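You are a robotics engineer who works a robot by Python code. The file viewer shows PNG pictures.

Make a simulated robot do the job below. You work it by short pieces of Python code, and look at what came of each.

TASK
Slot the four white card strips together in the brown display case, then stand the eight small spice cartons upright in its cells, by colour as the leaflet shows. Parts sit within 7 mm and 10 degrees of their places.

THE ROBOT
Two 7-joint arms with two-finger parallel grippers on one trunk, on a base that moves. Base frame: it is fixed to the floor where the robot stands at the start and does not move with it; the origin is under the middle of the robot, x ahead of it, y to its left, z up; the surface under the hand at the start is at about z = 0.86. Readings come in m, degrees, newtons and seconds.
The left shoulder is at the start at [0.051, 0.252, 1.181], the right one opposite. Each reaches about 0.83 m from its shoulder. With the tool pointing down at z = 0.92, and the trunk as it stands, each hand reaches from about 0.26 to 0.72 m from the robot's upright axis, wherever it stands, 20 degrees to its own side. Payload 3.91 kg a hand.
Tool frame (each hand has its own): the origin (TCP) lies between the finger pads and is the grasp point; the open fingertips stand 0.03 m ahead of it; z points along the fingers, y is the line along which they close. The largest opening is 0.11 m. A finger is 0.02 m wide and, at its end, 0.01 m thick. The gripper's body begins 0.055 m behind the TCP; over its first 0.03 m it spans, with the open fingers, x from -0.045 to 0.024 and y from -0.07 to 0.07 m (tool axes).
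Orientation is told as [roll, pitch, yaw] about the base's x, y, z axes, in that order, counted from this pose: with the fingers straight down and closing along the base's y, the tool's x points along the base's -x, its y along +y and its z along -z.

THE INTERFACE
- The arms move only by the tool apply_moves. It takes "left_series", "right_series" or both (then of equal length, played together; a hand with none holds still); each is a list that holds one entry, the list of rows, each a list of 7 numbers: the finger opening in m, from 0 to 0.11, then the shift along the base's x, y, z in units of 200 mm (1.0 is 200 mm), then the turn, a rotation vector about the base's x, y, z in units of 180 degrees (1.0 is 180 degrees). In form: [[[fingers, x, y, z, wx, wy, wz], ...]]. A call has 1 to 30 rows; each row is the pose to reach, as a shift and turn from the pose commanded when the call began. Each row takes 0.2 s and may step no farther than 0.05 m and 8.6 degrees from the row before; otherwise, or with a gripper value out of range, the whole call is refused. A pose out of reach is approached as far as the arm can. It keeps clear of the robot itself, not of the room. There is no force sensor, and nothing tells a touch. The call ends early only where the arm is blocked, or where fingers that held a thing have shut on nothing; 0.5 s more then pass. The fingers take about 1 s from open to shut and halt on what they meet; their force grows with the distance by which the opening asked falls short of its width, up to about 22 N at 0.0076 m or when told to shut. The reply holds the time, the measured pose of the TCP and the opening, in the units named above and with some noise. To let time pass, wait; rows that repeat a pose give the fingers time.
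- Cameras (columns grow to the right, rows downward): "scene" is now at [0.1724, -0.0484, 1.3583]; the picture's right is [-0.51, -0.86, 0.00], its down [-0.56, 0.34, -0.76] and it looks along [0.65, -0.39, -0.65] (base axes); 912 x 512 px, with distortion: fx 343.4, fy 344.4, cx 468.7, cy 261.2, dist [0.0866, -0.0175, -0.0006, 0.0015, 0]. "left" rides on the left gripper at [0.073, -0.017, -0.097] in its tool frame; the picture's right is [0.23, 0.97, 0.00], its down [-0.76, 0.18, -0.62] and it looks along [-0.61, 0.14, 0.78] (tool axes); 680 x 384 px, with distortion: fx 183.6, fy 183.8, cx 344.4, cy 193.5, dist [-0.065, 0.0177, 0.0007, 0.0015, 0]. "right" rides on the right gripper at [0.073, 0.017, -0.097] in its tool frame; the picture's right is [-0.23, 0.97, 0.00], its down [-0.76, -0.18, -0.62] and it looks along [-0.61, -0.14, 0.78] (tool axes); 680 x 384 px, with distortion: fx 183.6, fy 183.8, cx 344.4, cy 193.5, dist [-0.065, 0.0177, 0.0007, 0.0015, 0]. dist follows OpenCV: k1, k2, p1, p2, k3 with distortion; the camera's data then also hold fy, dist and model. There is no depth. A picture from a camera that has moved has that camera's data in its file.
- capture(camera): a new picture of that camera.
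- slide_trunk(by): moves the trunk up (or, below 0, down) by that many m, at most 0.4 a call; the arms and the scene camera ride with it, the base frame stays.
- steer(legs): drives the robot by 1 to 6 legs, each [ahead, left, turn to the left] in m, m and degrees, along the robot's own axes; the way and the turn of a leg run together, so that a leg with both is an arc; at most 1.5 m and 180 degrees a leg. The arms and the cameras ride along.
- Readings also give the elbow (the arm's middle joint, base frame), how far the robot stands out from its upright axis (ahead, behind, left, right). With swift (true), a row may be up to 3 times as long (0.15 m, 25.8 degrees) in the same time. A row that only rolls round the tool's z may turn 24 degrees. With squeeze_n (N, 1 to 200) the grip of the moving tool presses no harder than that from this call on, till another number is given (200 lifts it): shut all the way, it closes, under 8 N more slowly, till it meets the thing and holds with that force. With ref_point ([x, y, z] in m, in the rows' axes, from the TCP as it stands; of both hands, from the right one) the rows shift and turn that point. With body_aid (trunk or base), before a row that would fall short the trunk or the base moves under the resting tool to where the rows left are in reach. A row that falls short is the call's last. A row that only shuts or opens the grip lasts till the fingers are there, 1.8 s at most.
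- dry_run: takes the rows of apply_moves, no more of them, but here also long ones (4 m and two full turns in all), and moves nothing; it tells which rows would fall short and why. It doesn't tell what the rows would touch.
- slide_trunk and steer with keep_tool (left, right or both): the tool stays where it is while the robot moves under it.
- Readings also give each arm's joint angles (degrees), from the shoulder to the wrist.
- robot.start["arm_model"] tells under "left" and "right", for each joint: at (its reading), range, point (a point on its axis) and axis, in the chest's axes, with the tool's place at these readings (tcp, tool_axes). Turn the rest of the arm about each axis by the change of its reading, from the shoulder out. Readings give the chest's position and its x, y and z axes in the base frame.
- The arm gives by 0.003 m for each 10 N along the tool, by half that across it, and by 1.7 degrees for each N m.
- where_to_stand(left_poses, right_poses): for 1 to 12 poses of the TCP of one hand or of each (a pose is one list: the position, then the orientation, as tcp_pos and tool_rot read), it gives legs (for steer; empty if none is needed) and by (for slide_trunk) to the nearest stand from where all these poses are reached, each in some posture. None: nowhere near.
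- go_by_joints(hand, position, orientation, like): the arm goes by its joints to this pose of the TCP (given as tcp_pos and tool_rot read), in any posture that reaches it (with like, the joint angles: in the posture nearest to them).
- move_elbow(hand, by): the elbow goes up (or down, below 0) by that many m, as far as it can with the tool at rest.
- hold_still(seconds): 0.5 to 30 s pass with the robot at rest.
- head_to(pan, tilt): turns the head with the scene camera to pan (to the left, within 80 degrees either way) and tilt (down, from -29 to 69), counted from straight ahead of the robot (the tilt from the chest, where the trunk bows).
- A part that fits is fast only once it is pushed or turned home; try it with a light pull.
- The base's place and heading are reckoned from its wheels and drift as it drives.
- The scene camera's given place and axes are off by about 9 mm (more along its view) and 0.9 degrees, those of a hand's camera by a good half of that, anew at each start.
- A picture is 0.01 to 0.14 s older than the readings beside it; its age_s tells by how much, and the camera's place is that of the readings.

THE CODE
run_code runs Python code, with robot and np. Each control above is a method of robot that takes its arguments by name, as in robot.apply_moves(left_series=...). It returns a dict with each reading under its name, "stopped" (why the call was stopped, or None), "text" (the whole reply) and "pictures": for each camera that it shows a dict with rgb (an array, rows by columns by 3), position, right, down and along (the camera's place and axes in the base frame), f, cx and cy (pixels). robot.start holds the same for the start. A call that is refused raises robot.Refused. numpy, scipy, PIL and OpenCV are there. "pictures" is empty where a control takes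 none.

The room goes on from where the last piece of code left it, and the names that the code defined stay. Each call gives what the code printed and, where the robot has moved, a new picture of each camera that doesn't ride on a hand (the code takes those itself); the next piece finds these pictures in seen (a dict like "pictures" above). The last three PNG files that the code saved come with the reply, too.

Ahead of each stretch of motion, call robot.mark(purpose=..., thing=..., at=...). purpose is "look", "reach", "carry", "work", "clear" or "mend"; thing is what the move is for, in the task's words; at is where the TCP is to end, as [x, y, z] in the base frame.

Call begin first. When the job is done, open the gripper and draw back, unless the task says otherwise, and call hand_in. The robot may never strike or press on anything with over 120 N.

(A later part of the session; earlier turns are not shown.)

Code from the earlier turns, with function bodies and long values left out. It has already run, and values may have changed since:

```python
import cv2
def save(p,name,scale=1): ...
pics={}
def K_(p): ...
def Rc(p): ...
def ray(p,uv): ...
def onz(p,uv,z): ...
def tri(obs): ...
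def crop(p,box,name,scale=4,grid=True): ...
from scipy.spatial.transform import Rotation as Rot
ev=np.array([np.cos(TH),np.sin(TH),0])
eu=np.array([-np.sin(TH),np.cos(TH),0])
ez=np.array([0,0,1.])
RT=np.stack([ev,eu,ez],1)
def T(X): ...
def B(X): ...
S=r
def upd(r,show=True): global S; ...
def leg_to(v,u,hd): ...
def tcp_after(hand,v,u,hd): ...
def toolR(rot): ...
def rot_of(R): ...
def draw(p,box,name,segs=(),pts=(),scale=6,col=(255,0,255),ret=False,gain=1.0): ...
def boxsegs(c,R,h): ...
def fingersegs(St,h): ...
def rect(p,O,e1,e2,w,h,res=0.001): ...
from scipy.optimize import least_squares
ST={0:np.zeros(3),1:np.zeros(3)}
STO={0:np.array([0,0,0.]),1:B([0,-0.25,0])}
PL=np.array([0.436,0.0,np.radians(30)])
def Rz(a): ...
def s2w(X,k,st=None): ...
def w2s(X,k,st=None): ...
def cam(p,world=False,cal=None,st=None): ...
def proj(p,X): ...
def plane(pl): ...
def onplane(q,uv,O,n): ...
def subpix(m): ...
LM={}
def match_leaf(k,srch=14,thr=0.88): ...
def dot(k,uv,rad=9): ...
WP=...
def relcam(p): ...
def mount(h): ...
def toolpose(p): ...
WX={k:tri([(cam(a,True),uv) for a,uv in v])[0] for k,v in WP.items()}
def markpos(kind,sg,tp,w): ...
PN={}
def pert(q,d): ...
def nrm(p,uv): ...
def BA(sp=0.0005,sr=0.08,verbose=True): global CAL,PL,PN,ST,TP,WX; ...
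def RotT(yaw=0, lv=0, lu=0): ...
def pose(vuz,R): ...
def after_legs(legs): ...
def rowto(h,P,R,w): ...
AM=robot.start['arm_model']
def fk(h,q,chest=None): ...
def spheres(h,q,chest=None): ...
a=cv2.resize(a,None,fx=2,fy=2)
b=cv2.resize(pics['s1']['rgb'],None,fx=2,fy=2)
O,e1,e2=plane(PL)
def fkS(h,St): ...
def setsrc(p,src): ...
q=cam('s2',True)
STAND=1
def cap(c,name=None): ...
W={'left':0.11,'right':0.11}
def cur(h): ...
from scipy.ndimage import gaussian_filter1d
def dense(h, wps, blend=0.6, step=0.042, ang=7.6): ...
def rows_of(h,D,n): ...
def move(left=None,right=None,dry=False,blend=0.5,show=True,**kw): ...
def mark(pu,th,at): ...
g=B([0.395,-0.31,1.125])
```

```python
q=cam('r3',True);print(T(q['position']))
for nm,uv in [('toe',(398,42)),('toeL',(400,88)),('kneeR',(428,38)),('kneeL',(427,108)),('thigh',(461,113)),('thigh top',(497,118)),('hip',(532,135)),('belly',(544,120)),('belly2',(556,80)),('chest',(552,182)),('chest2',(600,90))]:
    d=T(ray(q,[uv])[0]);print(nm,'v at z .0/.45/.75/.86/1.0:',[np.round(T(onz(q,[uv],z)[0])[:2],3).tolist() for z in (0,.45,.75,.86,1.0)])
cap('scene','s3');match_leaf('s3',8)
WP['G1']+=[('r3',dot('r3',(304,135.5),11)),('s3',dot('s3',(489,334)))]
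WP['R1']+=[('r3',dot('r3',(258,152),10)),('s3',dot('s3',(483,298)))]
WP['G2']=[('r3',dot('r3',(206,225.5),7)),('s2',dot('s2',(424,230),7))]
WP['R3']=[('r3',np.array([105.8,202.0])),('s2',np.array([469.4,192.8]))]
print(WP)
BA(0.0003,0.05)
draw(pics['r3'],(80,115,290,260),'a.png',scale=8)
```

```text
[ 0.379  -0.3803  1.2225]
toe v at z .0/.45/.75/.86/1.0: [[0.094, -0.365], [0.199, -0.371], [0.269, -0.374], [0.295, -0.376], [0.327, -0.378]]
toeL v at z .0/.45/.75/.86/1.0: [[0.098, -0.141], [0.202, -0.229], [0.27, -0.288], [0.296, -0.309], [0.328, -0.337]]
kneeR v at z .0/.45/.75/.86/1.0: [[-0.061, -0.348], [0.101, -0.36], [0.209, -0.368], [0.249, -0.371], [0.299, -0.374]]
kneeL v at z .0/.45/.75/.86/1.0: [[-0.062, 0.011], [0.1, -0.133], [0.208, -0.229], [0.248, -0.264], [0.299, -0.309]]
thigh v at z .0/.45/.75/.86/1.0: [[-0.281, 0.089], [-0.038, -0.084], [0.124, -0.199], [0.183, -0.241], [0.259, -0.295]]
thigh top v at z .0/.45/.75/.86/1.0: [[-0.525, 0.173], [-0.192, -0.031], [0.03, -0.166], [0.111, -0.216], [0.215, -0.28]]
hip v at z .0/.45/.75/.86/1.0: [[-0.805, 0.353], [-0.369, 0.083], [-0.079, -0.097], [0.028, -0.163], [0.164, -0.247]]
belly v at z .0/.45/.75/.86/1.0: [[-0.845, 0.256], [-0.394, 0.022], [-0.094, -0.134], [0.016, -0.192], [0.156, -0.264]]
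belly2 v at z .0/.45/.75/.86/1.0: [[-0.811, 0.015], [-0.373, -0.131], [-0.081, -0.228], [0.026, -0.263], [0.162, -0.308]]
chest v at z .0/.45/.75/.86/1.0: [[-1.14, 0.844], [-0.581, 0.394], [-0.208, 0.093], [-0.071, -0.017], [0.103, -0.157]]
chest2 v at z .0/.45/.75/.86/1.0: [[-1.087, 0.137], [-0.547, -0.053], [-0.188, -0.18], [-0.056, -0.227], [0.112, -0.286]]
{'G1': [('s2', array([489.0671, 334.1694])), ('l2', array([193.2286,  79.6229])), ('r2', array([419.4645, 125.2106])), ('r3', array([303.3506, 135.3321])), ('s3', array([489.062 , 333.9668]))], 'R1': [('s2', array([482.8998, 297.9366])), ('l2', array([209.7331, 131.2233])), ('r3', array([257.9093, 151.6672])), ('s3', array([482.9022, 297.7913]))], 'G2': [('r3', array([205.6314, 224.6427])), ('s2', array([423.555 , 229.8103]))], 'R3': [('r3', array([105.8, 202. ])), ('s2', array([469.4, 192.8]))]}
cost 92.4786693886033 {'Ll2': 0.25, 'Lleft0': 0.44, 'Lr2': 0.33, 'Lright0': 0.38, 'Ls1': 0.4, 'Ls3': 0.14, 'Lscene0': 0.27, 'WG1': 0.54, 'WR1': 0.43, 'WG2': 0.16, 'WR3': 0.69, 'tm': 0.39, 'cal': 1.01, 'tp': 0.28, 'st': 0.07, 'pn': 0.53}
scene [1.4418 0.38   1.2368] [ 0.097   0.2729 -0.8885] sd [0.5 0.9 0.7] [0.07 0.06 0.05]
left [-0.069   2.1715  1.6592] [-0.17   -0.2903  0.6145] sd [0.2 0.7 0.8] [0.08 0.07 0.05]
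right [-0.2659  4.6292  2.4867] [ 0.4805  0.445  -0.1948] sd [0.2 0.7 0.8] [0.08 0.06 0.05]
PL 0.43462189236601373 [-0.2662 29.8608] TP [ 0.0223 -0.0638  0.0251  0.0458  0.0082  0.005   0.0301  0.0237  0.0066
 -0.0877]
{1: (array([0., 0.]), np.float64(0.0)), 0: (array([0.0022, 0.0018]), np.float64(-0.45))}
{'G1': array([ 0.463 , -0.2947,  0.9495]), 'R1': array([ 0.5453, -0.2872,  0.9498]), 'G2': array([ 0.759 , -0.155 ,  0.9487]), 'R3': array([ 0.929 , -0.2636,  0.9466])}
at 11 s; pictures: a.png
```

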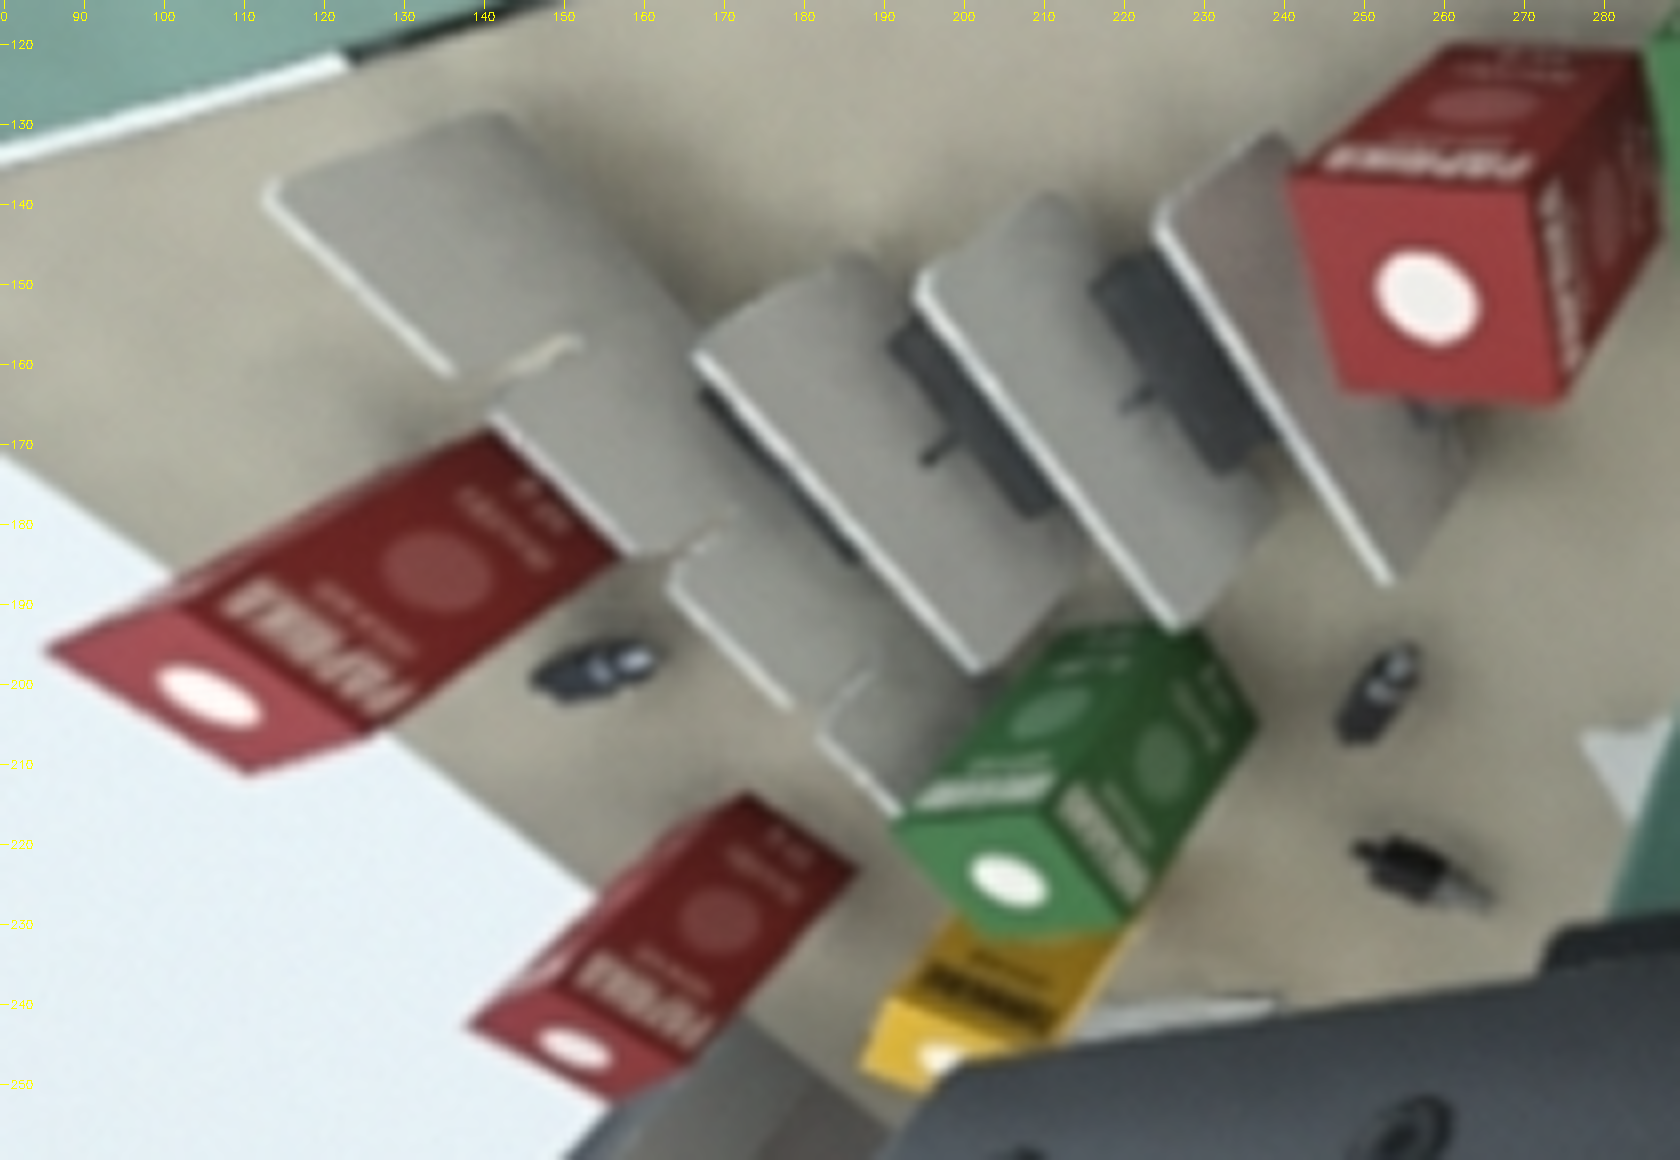

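```python
q3,q2=cam('r3',True),cam('s2',True)
for a,b in [((224.5,143),(491,282.5)),((252.5,186.5),(444.5,282.2)),((194.7,151),(489.5,261.7)),((226,192.5),(446,261.4)),((167,159),(488,243)),((201,197.7),(447,242.6)),((113,139.5),(508.5,227.2))]:
    X,e=tri([(q3,a),(q2,b)]);print(T(X),e[0])
def drive(v,u,hd,pu,th,hand,via=()):
    global STAND,S
    legs=[];S0=S
    for vv,uu,hh in list(via)+[(v,u,hd)]:
        g=T(w2s(B([vv,uu,0]),STAND));h=hh-43.4-np.degrees(ST[STAND][2])
        legs.append(leg_to(g[0],g[1],h));S=dict(S);S['robot x, y, heading']=[*B(g)[:2],h]
    S=S0
    mark(pu,th,tcp_after(hand,g[0],g[1],h))
    r=upd(robot.steer(legs=legs))
    o=np.array([*r['robot x, y, heading'][:2],0]);wv=s2w(o,STAND);k=max(ST)+1
    STO[k]=o;ST[k]=np.array([*(wv-o)[:2],ST[STAND][2]]);STAND=k
    return r
drive(0.235,-0.46,-0.3,'reach','long white card strip','left')
save(cap('left','l4'),'a.png',2);save(cap('right','r4'),'b.png',2);cap('scene','s4');
```

```text
[ 0.6135 -0.3076  0.9217] 0.0002078601470861833
[ 0.6144 -0.21    0.9211] 0.00048503802129637875
[ 0.6803 -0.308   0.9199] 4.13065580461516e-06
[ 0.6784 -0.2104  0.9223] 0.000717453305638935
[ 0.7475 -0.3078  0.9192] 8.217468429696516e-05
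[ 0.7471 -0.2097  0.9202] 0.00036780172233927115
[ 0.8192 -0.3638  0.914 ] 0.0003626222136976407
t 17.2 stopped stopped in leg 1: the robot was blocked (the scanner: something stands in the base's way); the commanded pose is now the measured one
left T [ 0.5911 -0.1812  1.1743] rot [0.1, 0.0, -43.7] w 0.1103 q [94.5, 37.2, -66.3, 98.4, -89.7, 111.8, -119.3] elbT [0.4259 0.049  1.2497]
right T [ 0.5337 -0.4362  1.1241] rot [0.0, -0.1, 46.4] w 0.0288 q [99.1, 22.9, -81.4, 104.4, 93.3, -98.4, -8.1] elbT [ 0.4616 -0.7322  1.2672]
robot T [ 0.1377 -0.3771] -44.0 trunk [-0.51, 0.004] out [0.505, 0.28, 0.508, 0.416] head [0.0, 42.1]
at 17 s; pictures: scene, a.png, b.png
```

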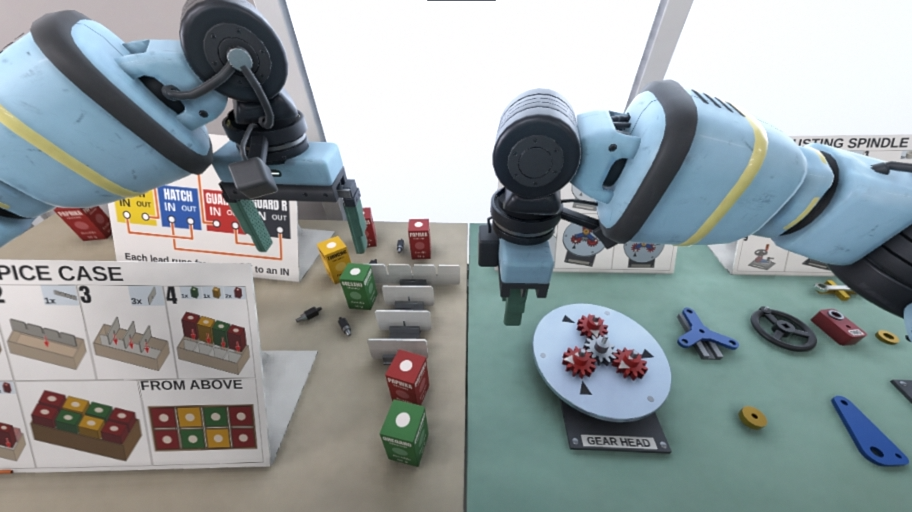

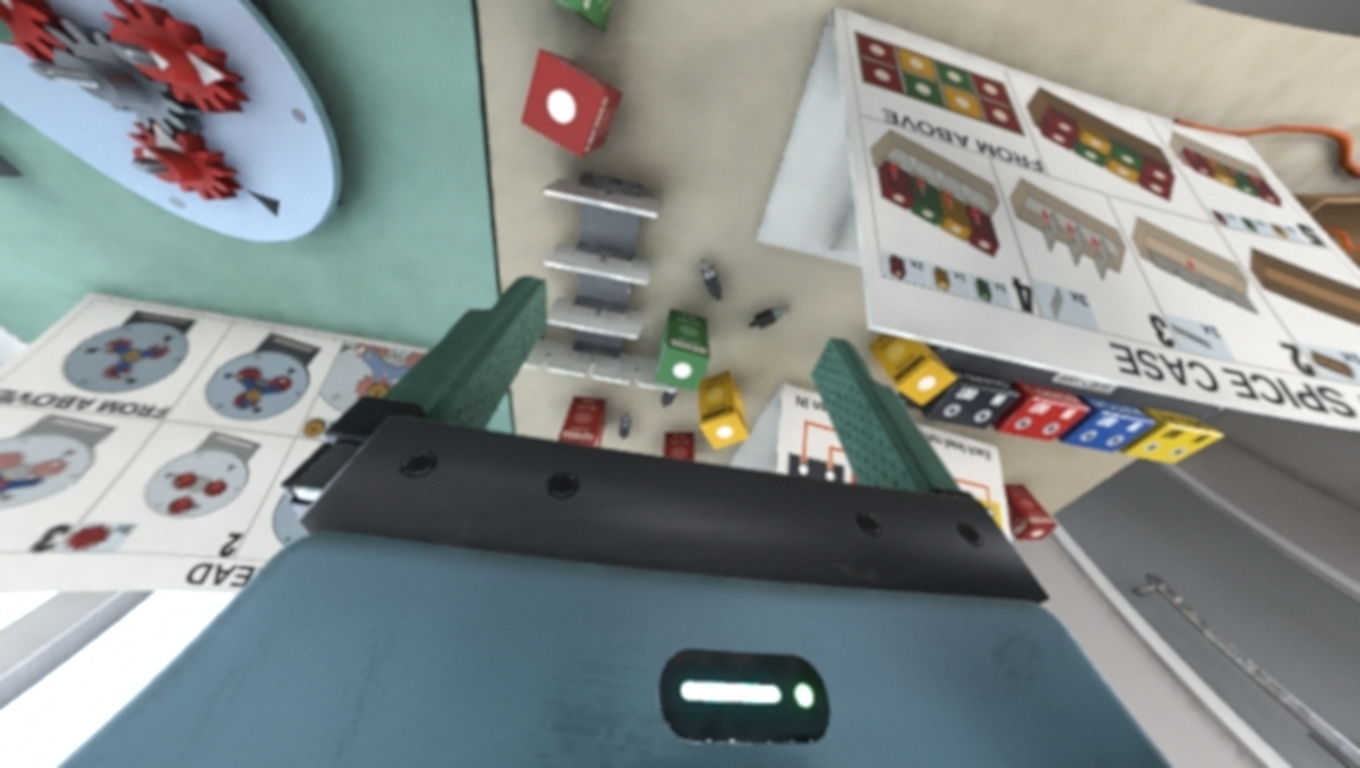

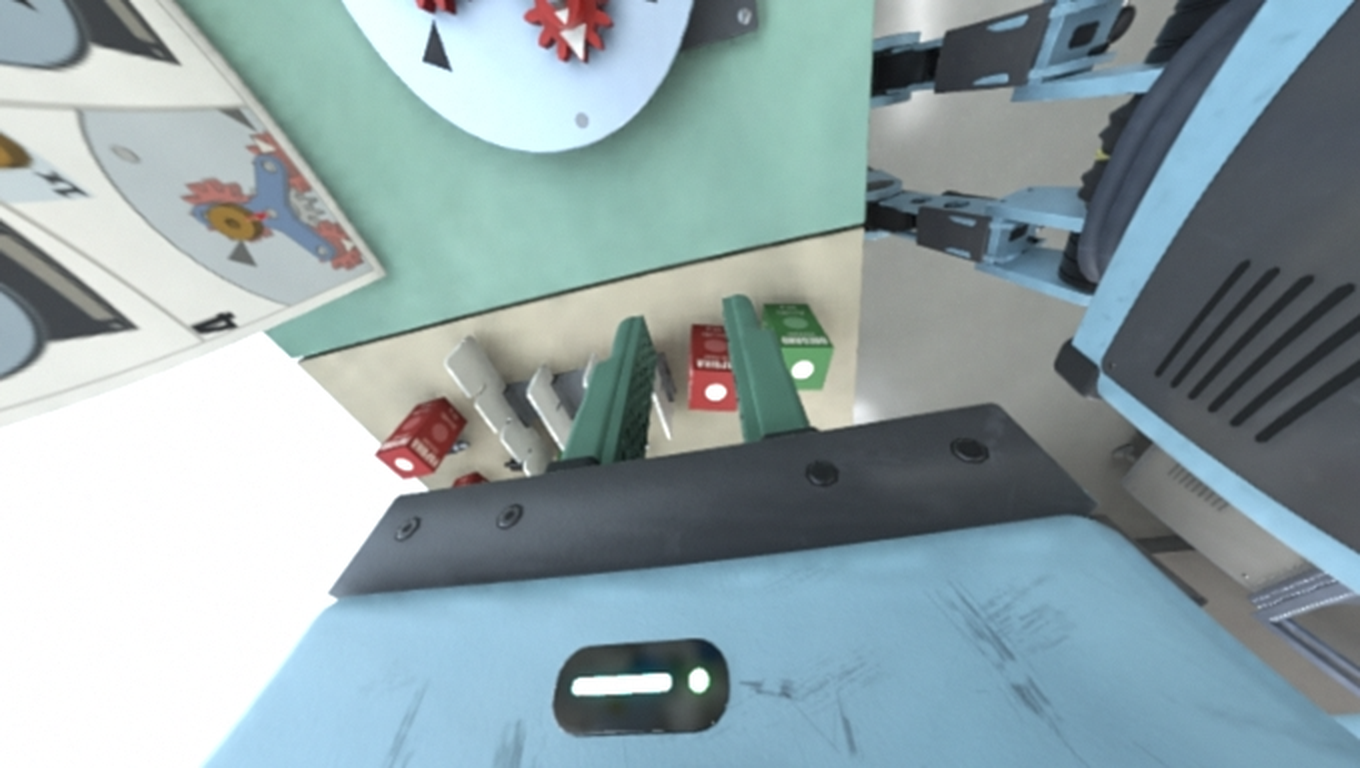

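```python
def locate(keys,verbose=True):
    k=pics[keys[0]]['stand']
    for srch in (22,6):
        ns=[match_leaf(a,srch) for a in keys]
        O,e1,e2=plane(PL);n=np.cross(e1,e2);q0=pert(cam('s2',True),PN['s2'])
        D=[(a,onplane(q0,LM[a][:,:2],O,n),LM[a][:,2:4]) for a in keys if len(LM[a])]
        if not D: print('no match');return
        def f(x):
            st=dict(ST);st[k]=x
            return np.concatenate([(proj(cam(a,True,None,st),X)-uv).ravel() for a,X,uv in D])
        o=least_squares(f,ST[k],x_scale=0.001,loss='soft_l1',f_scale=0.5);ST[k]=o.x
    if verbose: print('stand',k,ns,'shift',T([*ST[k][:2],0])[:2],'deg',np.degrees(ST[k][2]).round(2),'rms',np.sqrt((o.fun**2).mean()).round(2))
locate(['s4','l4'])
def adddots(k,names,rad=8):
    for nme in names:
        uv=proj(cam(k,True),WX[nme])[0];d=dot(k,uv,rad);print(k,nme,uv.round(1),(d-uv).round(2))
        if np.linalg.norm(d-uv)<3: WP[nme].append((k,d))
adddots('s4',['G1','R1','G2','R3'],11);adddots('l4',['R1'],14);adddots('l4',['G2'],8);adddots('r4',['G1','R1'],9)
WP['Y1']=[('s2',dot('s2',(398,209.5),7)),('l4',dot('l4',(362.5,216),7))];WP['Y2']=[('l4',dot('l4',(463.5,192),7))]
y2=WP.pop('Y2')
BA(0.0003,0.05)
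print('Y2',T(onz(cam('l4',True),[y2[0][1]],0.949)))
print('leg',T(onz(cam('scene0',True),[(308,496)],0)),T(onz(cam('s2',True),[(189,509)],0)))
def Wd(v,u,z): return w2s(B([v,u,z]),STAND)
def WR(yaw=0,lv=0,lu=0): return Rz(-ST[STAND][2])@RotT(yaw,lv,lu)
def TW(X): return T(s2w(X,STAND))
Lw=[(Wd(0.60,0.04,1.195),WR(119.7),0.028)]
Rw=[(Wd(0.58,-0.34,1.06),WR(89.7),0.028),(Wd(0.614,-0.259,1.0),WR(89.7),0.028),(Wd(0.614,-0.259,0.928),WR(89.7),0.028)]
move(left=Lw,dry=True);move(left=Lw,right=Rw,dry=True)
```

```text
stand 2 [139, 177] shift [ 0.0042 -0.0007] deg 0.0 rms 0.29
s4 G1 [403. 420.] [-0.61 -0.68]
s4 R1 [406.3 365.6] [-0.69 -0.43]
s4 G2 [355.6 270.8] [-0.9   0.22]
s4 R3 [418.8 223.3] [-0.63  0.65]
l4 R1 [279.6  52.9] [ 0.68 -0.2 ]
l4 G2 [340.3 186. ] [ 0.28 -1.21]
r4 G1 [401.3 183.6] [-0.48  0.82]
r4 R1 [357.6 194.9] [-0.19  0.81]
cost 133.55340453782364 {'Ll2': 0.25, 'Ll4': 0.35, 'Lleft0': 0.43, 'Lr2': 0.33, 'Lright0': 0.38, 'Ls1': 0.41, 'Ls3': 0.14, 'Ls4': 0.3, 'Lscene0': 0.27, 'WG1': 0.47, 'WR1': 0.38, 'WG2': 0.54, 'WR3': 0.97, 'WY1': 0.54, 'tm': 0.43, 'cal': 1.06, 'tp': 0.32, 'st': 0.06, 'pn': 0.53}
scene [1.5059 0.2081 1.3782] [ 0.0646  0.2607 -0.883 ] sd [0.5 0.9 0.7] [0.07 0.06 0.04]
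left [-0.1085  2.3567  1.7689] [-0.1599 -0.2812  0.6369] sd [0.1 0.7 0.8] [0.07 0.05 0.05]
right [-0.2762  4.8328  2.5999] [ 0.5251  0.4821 -0.2116] sd [0.2 0.7 0.8] [0.07 0.06 0.05]
PL 0.43429504174198963 [-0.27   29.9075] TP [ 0.0221 -0.0639  0.0251  0.0457  0.0081  0.005   0.0302  0.0236  0.0065
 -0.0878]
{1: (array([0., 0.]), np.float64(0.0)), 0: (array([0.0021, 0.0017]), np.float64(-0.47)), 2: (array([ 0.0031, -0.0013]), np.float64(-0.06))}
{'G1': array([ 0.4627, -0.2946,  0.9498]), 'R1': array([ 0.5446, -0.287 ,  0.9502]), 'G2': array([ 0.7548, -0.1559,  0.9511]), 'R3': array([ 0.9221, -0.264 ,  0.9493]), 'Y1': array([ 0.8341, -0.0857,  0.9529])}
Y2 [[0.7137 0.1205 0.949 ]]
leg [[0.4362 0.6624 0.    ]] [[0.466  0.6558 0.    ]]
18 rows: every row is in reach
18 rows: every row is in reach
at 17 s; pictures: scene
```

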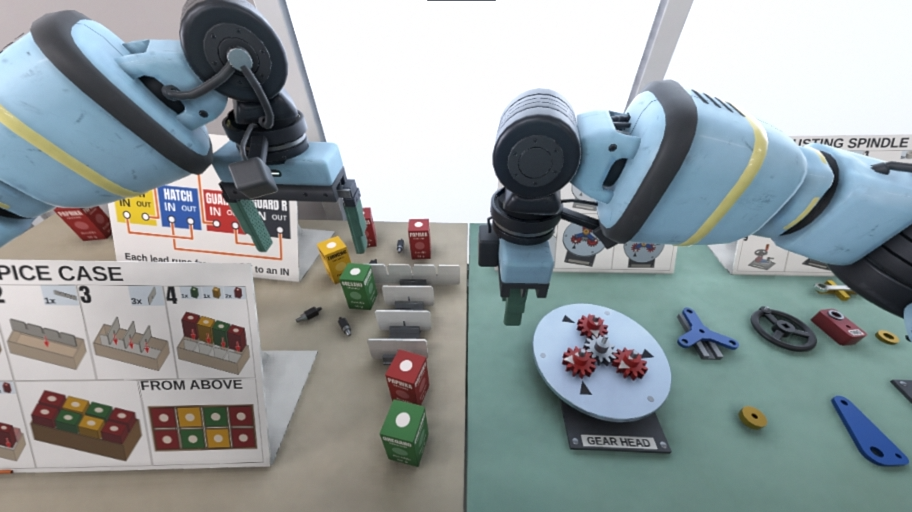

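```python
Lw=[(Wd(0.595,-0.15,1.197),WR(15),0.09),(Wd(0.60,0.04,1.197),WR(119.7),0.022)]
Rw=[(Wd(0.60,-0.29,1.04),WR(89.7),0.022),(Wd(0.614,-0.259,1.0),WR(89.7),0.022),(Wd(0.614,-0.259,0.968),WR(89.7),0.022)]
mark('reach','short white card strip',Rw[-1][0])
move(left=Lw,right=Rw)
save(cap('left','l5'),'a.png',2);cap('right','r5');cap('scene','s5')
draw(cam('r5',True),(200,20,480,260),'b.png',boxsegs(B([0.614,-0.259,0.892]),RT@Rz(np.radians(-.3)),[.0015,.052,.028]),scale=5)
```

```text
t 21.3 stopped None
left T [0.5988 0.043  1.197 ] rot [0.4, 0.1, 76.3] w 0.0235 q [111.9, 61.8, -87.0, 88.0, -83.4, 105.5, -32.8] elbT [0.3227 0.1518 1.302 ]
right T [ 0.6106 -0.2578  0.9689] rot [0.1, 0.0, 46.4] w 0.023 q [87.0, -14.2, -91.6, 49.7, 81.4, -84.0, -25.6] elbT [ 0.4547 -0.5181  1.1962]
robot T [ 0.1377 -0.3771] -44.0 trunk [-0.51, 0.004] out [0.537, 0.28, 0.596, 0.319] head [0.0, 42.1]
{"left joints allow a turn about the tool's z of": [140.0, -200.0], "right joints allow a turn about the tool's z of": [200.0, -140.0]}
!! off left [0.0023 0.0012 0.    ]
at 21 s; pictures: scene, a.png, b.png
```

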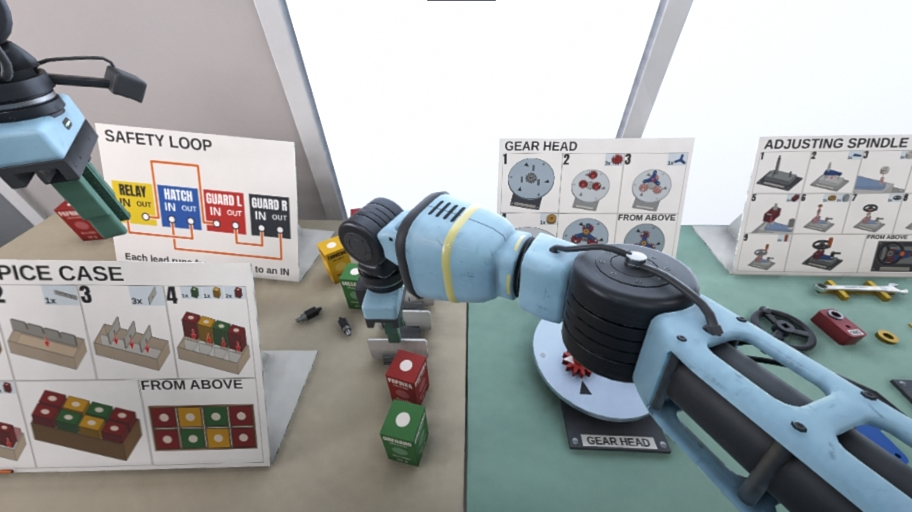

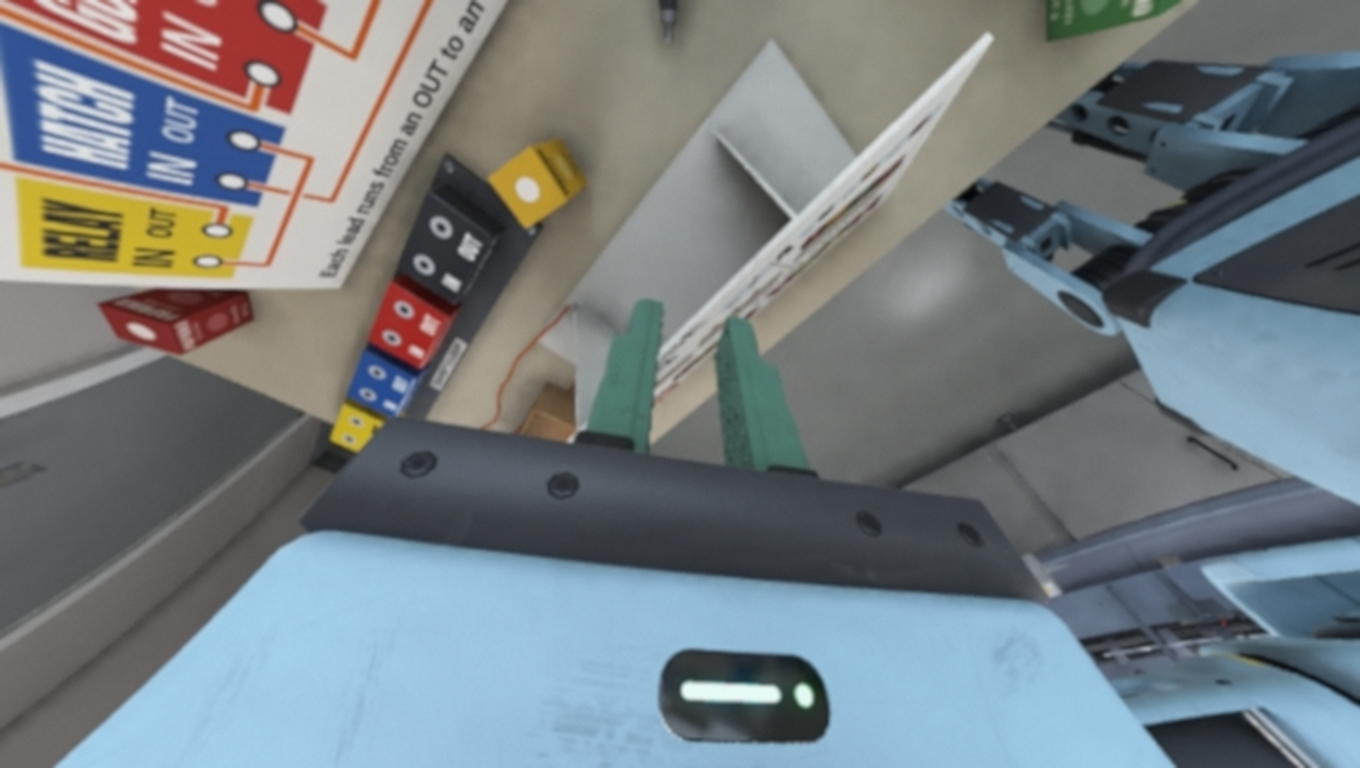

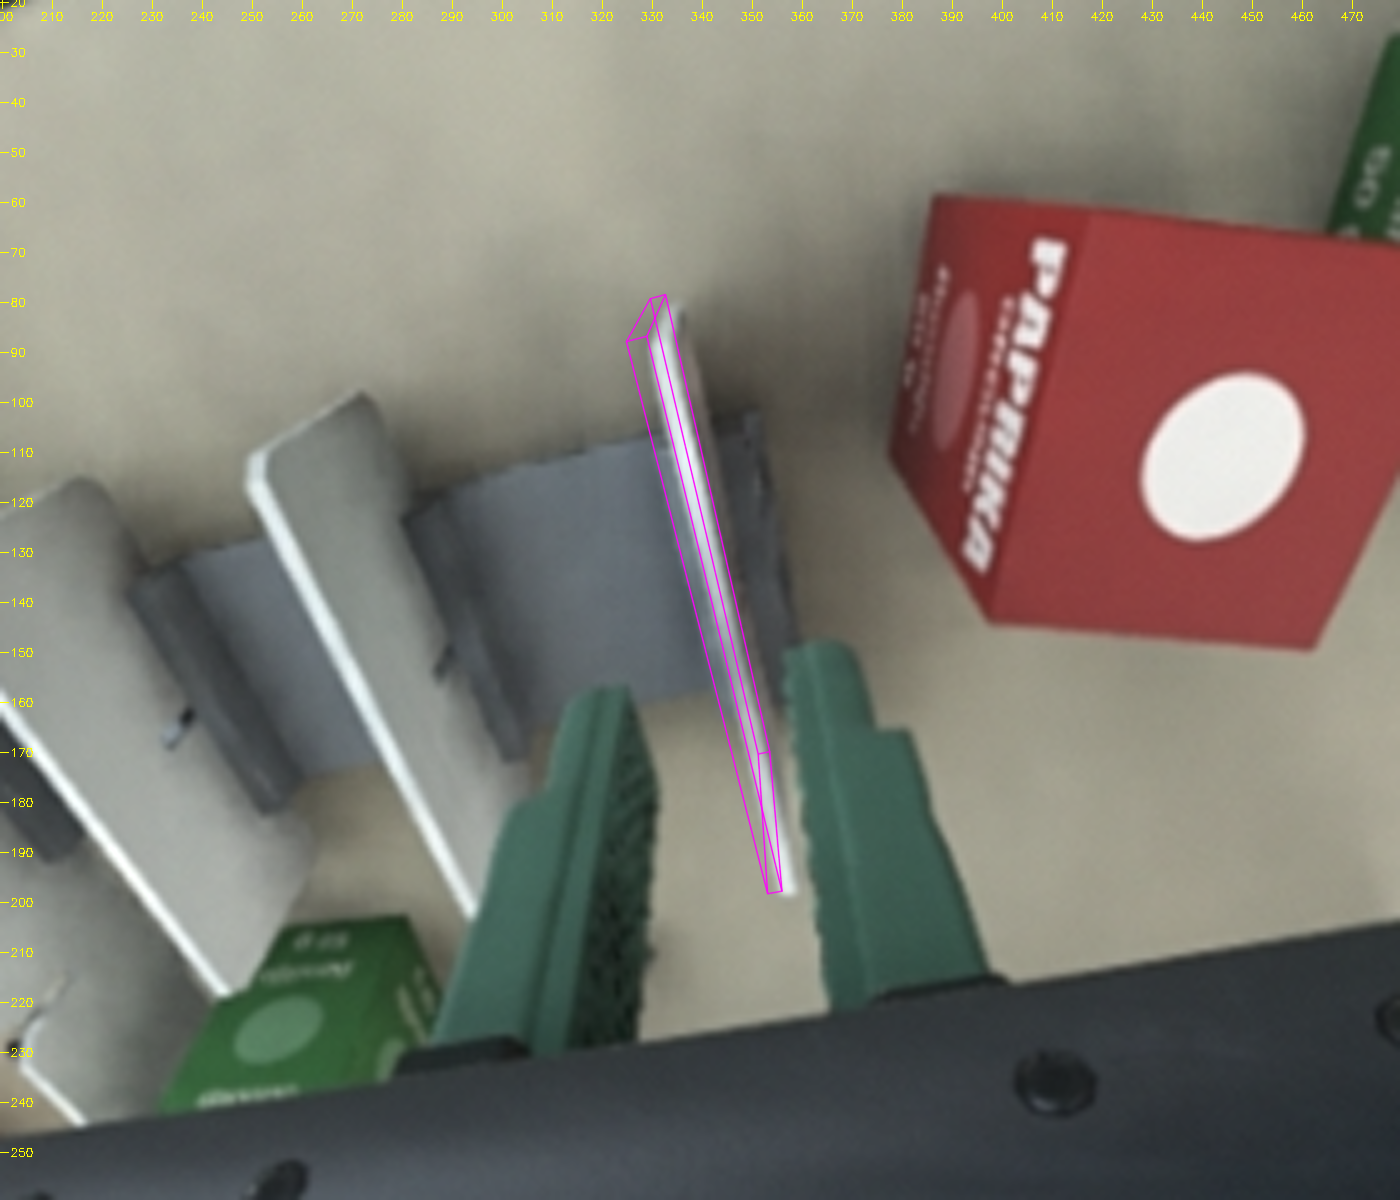

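```python
from scipy.ndimage import map_coordinates
def dot3(k,X,world=True):
    q=cam(k,world);X=np.array(X,float)
    for it in range(2):
        a=rect(q,X-.02*ev-.02*eu,ev,eu,161,161,0.00025).astype(float).min(2)
        yy,xx=np.mgrid[:161,:161];rr=np.hypot(xx-80,yy-80)
        hi=np.percentile(a[rr<30],80);lo=np.percentile(a[rr<75],25)
        n,lab=cv2.connectedComponents((a>lo+(hi-lo)*0.6).astype(np.uint8));l=np.bincount(lab[(rr<30)&(lab>0)]).argmax()
        m=lab==l;X=X+(xx[m].mean()-80)*.00025*ev+(yy[m].mean()-80)*.00025*eu
    return proj(q,X)[0],X,2*np.sqrt(m.sum()/np.pi)*.25
WP['R1'].append(('r5',None));WP['G1'].append(('s5',None));WP['R1'].append(('s5',None));match_leaf('s5',6)
WX['Y2']=B([0.7137,0.1205,0.95]);WP['Y2']=[('l4',None),('l5',None)]
for nme in WP:
    new=[]
    for k,uv in WP[nme]:
        u2,X,dia=dot3(k,WX[nme]);new.append((k,u2));print(nme,k,T(X-WX[nme])[:2]*1000,round(dia,1))
    WP[nme]=new
Y2obs=WP.pop('Y2')
BA(0.0004,0.06)
def ridge(k,A,B_,world=True,half=6,n=24,chan=None):
    q=cam(k,world);g=q['rgb'].astype(float);g=g.min(2) if chan is None else chan(g)
    out=[]
    for f in np.linspace(0,1,n):
        X=A+(B_-A)*f;uv=proj(q,X)[0];t=proj(q,X+(B_-A)*1e-3)[0]-uv;t/=np.linalg.norm(t);nn=np.array([-t[1],t[0]])
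        s_=np.arange(-half-4,half+4.01,.1);pts=uv+np.outer(s_,nn)
        pr=np.mean([map_coordinates(g,(pts+t*d).T[::-1],order=1,mode='nearest') for d in(-1,0,1)],0);pr=gaussian_filter1d(pr,5)
        i=40+np.argmax(pr[40:-40]);d=np.gradient(pr);a=max(i-50,0)+np.argmax(d[max(i-50,0):i]);b=i+np.argmin(d[i:i+50])
        out.append([*pts[a],*pts[b],d[a],-d[b]])
    return np.array(out)
q=cam('r5',True)
for v0 in (0.611,0.678):
    o=ridge('r5',B([v0,-0.30,0.92]),B([v0,-0.225,0.92]),half=4,n=8)
    for z in (0.917,0.92):
        a=T(onz(q,o[:,:2],z));b=T(onz(q,o[:,2:4],z));print(z,((a+b)/2)[:,0],np.abs(a-b)[:,0].mean())
a=draw(cam('r5',True),(235,70,365,210),'a.png',scale=10)
```

```text
G1 s2 [-0.3522 -0.0082] 19.0
G1 l2 [-0.0364 -0.4093] 19.1
G1 r2 [-0.5289 -0.1396] 19.1
G1 r3 [1.158  0.4544] 19.1
G1 s3 [-0.3131 -0.0061] 19.1
G1 s4 [ 0.2126 -0.0186] 19.2
G1 r4 [0.1561 0.6221] 20.0
G1 s5 [0.1705 0.0445] 19.1
R1 s2 [-0.4358  0.0284] 18.8
R1 l2 [-0.1791 -0.5612] 18.8
R1 r3 [1.2664 0.1383] 19.2
R1 s3 [-0.3562  0.0543] 19.0
R1 s4 [ 0.1869 -0.0609] 19.0
R1 l4 [-0.4672 -0.0096] 19.2
R1 r4 [0.1647 0.4592] 19.8
R1 r5 [-0.179   0.9337] 19.0
R1 s5 [ 0.2211 -0.0774] 19.0
G2 r3 [ 1.4873 -0.4086] 19.1
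G2 s2 [-0.3531  0.4398] 18.4
G2 s4 [0.0448 0.2124] 18.9
G2 l4 [-1.3461 -0.5831] 18.6
R3 r3 [ 0.4208 -1.0385] 19.0
R3 s2 [-0.6975 -0.8531] 19.1
R3 s4 [-0.9698 -0.3377] 18.9
Y1 s2 [-0.4404  0.5855] 17.9
Y1 l4 [-1.2233 -1.1382] 18.1
Y2 l4 [-0.4934 -0.9813] 18.0
Y2 l5 [-0.7975  2.35  ] 18.8
cost 137.3930088025016 {'Ll2': 0.25, 'Ll4': 0.35, 'Lleft0': 0.43, 'Lr2': 0.33, 'Lright0': 0.38, 'Ls1': 0.41, 'Ls3': 0.14, 'Ls4': 0.29, 'Ls5': 0.26, 'Lscene0': 0.27, 'WG1': 0.38, 'WR1': 0.34, 'WG2': 0.49, 'WR3': 0.47, 'WY1': 0.5, 'tm': 0.4, 'cal': 1.03, 'tp': 0.24, 'st': 0.05, 'pn': 0.48}
scene [1.5477 0.4162 1.2428] [ 0.0772  0.2468 -0.8919] sd [0.5 0.9 0.8] [0.07 0.06 0.05]
left [-0.0895  2.0814  1.5445] [-0.1546 -0.2647  0.6186] sd [0.2 0.7 0.8] [0.08 0.06 0.05]
right [-0.3622  4.5468  2.3813] [ 0.5083  0.4975 -0.2389] sd [0.2 0.7 0.8] [0.08 0.06 0.06]
PL 0.43373469317577606 [-0.2413 29.911 ] TP [ 0.0223 -0.0638  0.0251  0.0458  0.0084  0.005   0.0302  0.0238  0.0066
 -0.0878]
{1: (array([0., 0.]), np.float64(0.0)), 0: (array([0.002 , 0.0017]), np.float64(-0.47)), 2: (array([ 0.0029, -0.0013]), np.float64(-0.07))}
{'G1': array([ 0.4625, -0.2945,  0.9498]), 'R1': array([ 0.5444, -0.2869,  0.9503]), 'G2': array([ 0.7543, -0.1558,  0.9513]), 'R3': array([ 0.9205, -0.2645,  0.9498]), 'Y1': array([ 0.8336, -0.0855,  0.9531])}
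0.917 [0.611  0.611  0.611  0.6111 0.6112 0.6112 0.6113 0.6114] 0.0034442690003749776
0.92 [0.6107 0.6107 0.6107 0.6108 0.6109 0.611  0.611  0.6111] 0.0033751989407714567
0.917 [0.6784 0.6785 0.6786 0.6786 0.6786 0.6788 0.6789 0.6789] 0.003469105257877303
0.92 [0.6768 0.6769 0.677  0.677  0.677  0.6772 0.6772 0.6773] 0.003399537141418843
at 21 s; pictures: a.png
```

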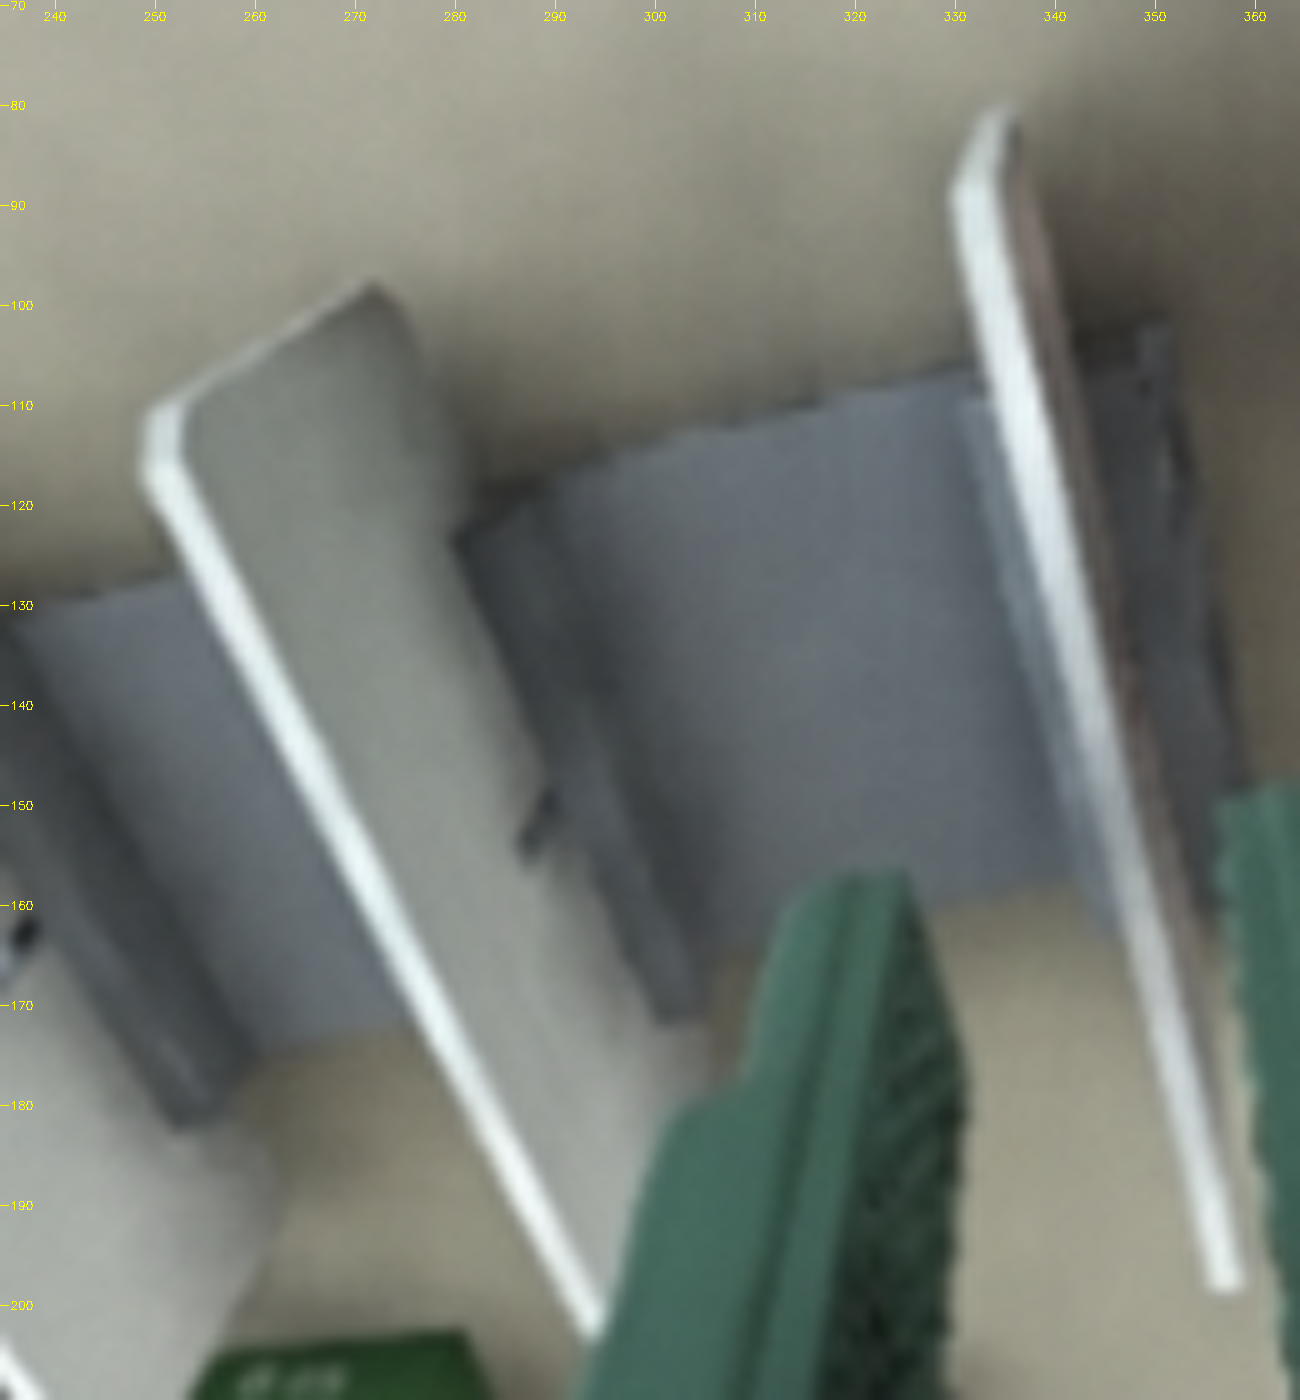

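```python
q=cam('r5',True)
for z in (0.918,0.92,0.922): e=T(onz(q,[(332.5,87.5),(357,198.5)],z));print(z,e[:,:2].tolist(),e.mean(0))
print(T(onplane(q,[(252.8,114.5),(253.2,109.8),(272,97.8),(276,102),(287,155.5),(280,123),(304,185)],B([0.6755,0,0]),ev)))
# heights of the strip tops from two sides
for v0 in (0.611,0.677,0.743,0.809):
    res=[]
    for k in ['s2','s4','r3','l4','r5']:
        try:
            u0,u1=(-0.25,-0.225) if v0!=0.809 else(-0.305,-0.275)
            o=ridge(k,B([v0,u0,0.92]),B([v0,u1,0.92]),half=2.5,n=5);qq=pert(cam(k,True),PN[k]);m=(o[:,:2]+o[:,2:4])/2
            res.append((k,T(onz(qq,m,0.92))[:,0].mean().round(4),(T(onz(qq,m,0.921)-onz(qq,m,0.92))[:,0].mean()*1000).round(2)))
        except Exception as e: print(k,e)
    print([(a,float(b),float(c)) for a,b,c in res])
```

```text
0.918 [[0.6098228476253921, -0.31012044352342477], [0.6118007078033126, -0.20446517055693164]] [ 0.6108 -0.2573  0.918 ]
0.92 [[0.6096621385152391, -0.31035334321199676], [0.6116133785798121, -0.2061200895436978]] [ 0.6106 -0.2582  0.92  ]
0.922 [[0.609501429405086, -0.31058624290056863], [0.6114260493563115, -0.20777500853046396]] [ 0.6105 -0.2592  0.922 ]
[[ 0.6755 -0.307   0.9179]
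 [ 0.6755 -0.3096  0.9138]
 [ 0.6755 -0.3097  0.8658]
 [ 0.6755 -0.3044  0.8598]
 [ 0.6755 -0.2564  0.8903]
 [ 0.6755 -0.2858  0.8724]
 [ 0.6755 -0.21    0.8805]]
[('s2', 0.6148, -0.98), ('s4', 0.6139, -0.71), ('r3', 0.6142, -0.78), ('l4', 0.6117, -0.25), ('r5', 0.6111, -0.09)]
[('s2', 0.6802, -1.11), ('s4', 0.6792, -0.83), ('r3', 0.6798, -1.0), ('l4', 0.677, -0.43), ('r5', 0.6772, -0.54)]
[('s2', 0.7454, -1.23), ('s4', 0.7443, -0.96), ('r3', 0.7454, -1.21), ('l4', 0.7421, -0.62), ('r5', 0.7434, -0.99)]
[('s2', 0.8103, -1.36), ('s4', 0.8102, -1.09), ('r3', 0.8101, -1.43), ('l4', 0.8076, -0.81), ('r5', 0.8095, -1.44)]
at 21 s; pictures: none, as the robot has not moved
```

```python
def grip(h,w,n=None,show=True):
    kw={} if n is None else dict(squeeze_n=n)
    r=robot.apply_moves(**{h+'_series':[[[w,0,0,0,0,0,0]]]},**kw);W[h]=w;upd(r,False)
    if show: print(h,'width',r[h+'_width'],'stopped',r['stopped'],TW(r[h+'_tcp_pos']),r[h+'_tool_rot'],'t',r['time_s'])
    return r
g=Wd(0.611,-0.236,0.932)
mark('reach','short white card strip',g)
move(right=[(Wd(0.611,-0.238,0.953),WR(89.7),0.022,.6),(g,WR(89.7),0.022,.4)])
cap('right','r6')
draw(cam('r6',True),(200,20,480,260),'a.png',boxsegs(B([0.611,-0.258,0.891]),RT@Rz(np.radians(-.3)),[.0015,.053,.029]),scale=4)
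grip('right',0.0,15)
cap('right','r7')
draw(cam('r7',True),(200,20,480,260),'b.png',boxsegs(B([0.611,-0.258,0.891]),RT@Rz(np.radians(-.3)),[.0015,.053,.029]),scale=4)
```

```text
t 22.4 stopped None
left T [0.5991 0.042  1.1982] rot [0.4, 0.1, 76.2] w 0.0235 q [111.9, 61.7, -86.9, 88.1, -83.4, 105.5, -32.8] elbT [0.3235 0.1525 1.3032]
right T [ 0.6099 -0.242   0.9539] rot [0.3, 0.0, 46.3] w 0.023 q [85.3, -18.4, -92.0, 43.0, 80.5, -82.7, -27.8] elbT [ 0.4451 -0.4949  1.1892]
robot T [ 0.1377 -0.3771] -44.0 trunk [-0.51, 0.004] out [0.537, 0.28, 0.596, 0.322] head [0.0, 42.1]
{'right hand out of reach, approached as far as the arm can': "row 3 (row 3: the arm would meet the robot's body; short by 0.012 m and 0.0 degrees)", "right joints allow a turn about the tool's z of": [110.0, -140.0]}
!! off right [ 0.002  -0.0078  0.0219]
right width 0.0 stopped None [ 0.6129 -0.2437  0.9538] [0.3, 0.0, 46.3] t 23.2
at 23 s; pictures: scene, a.png, b.png
```

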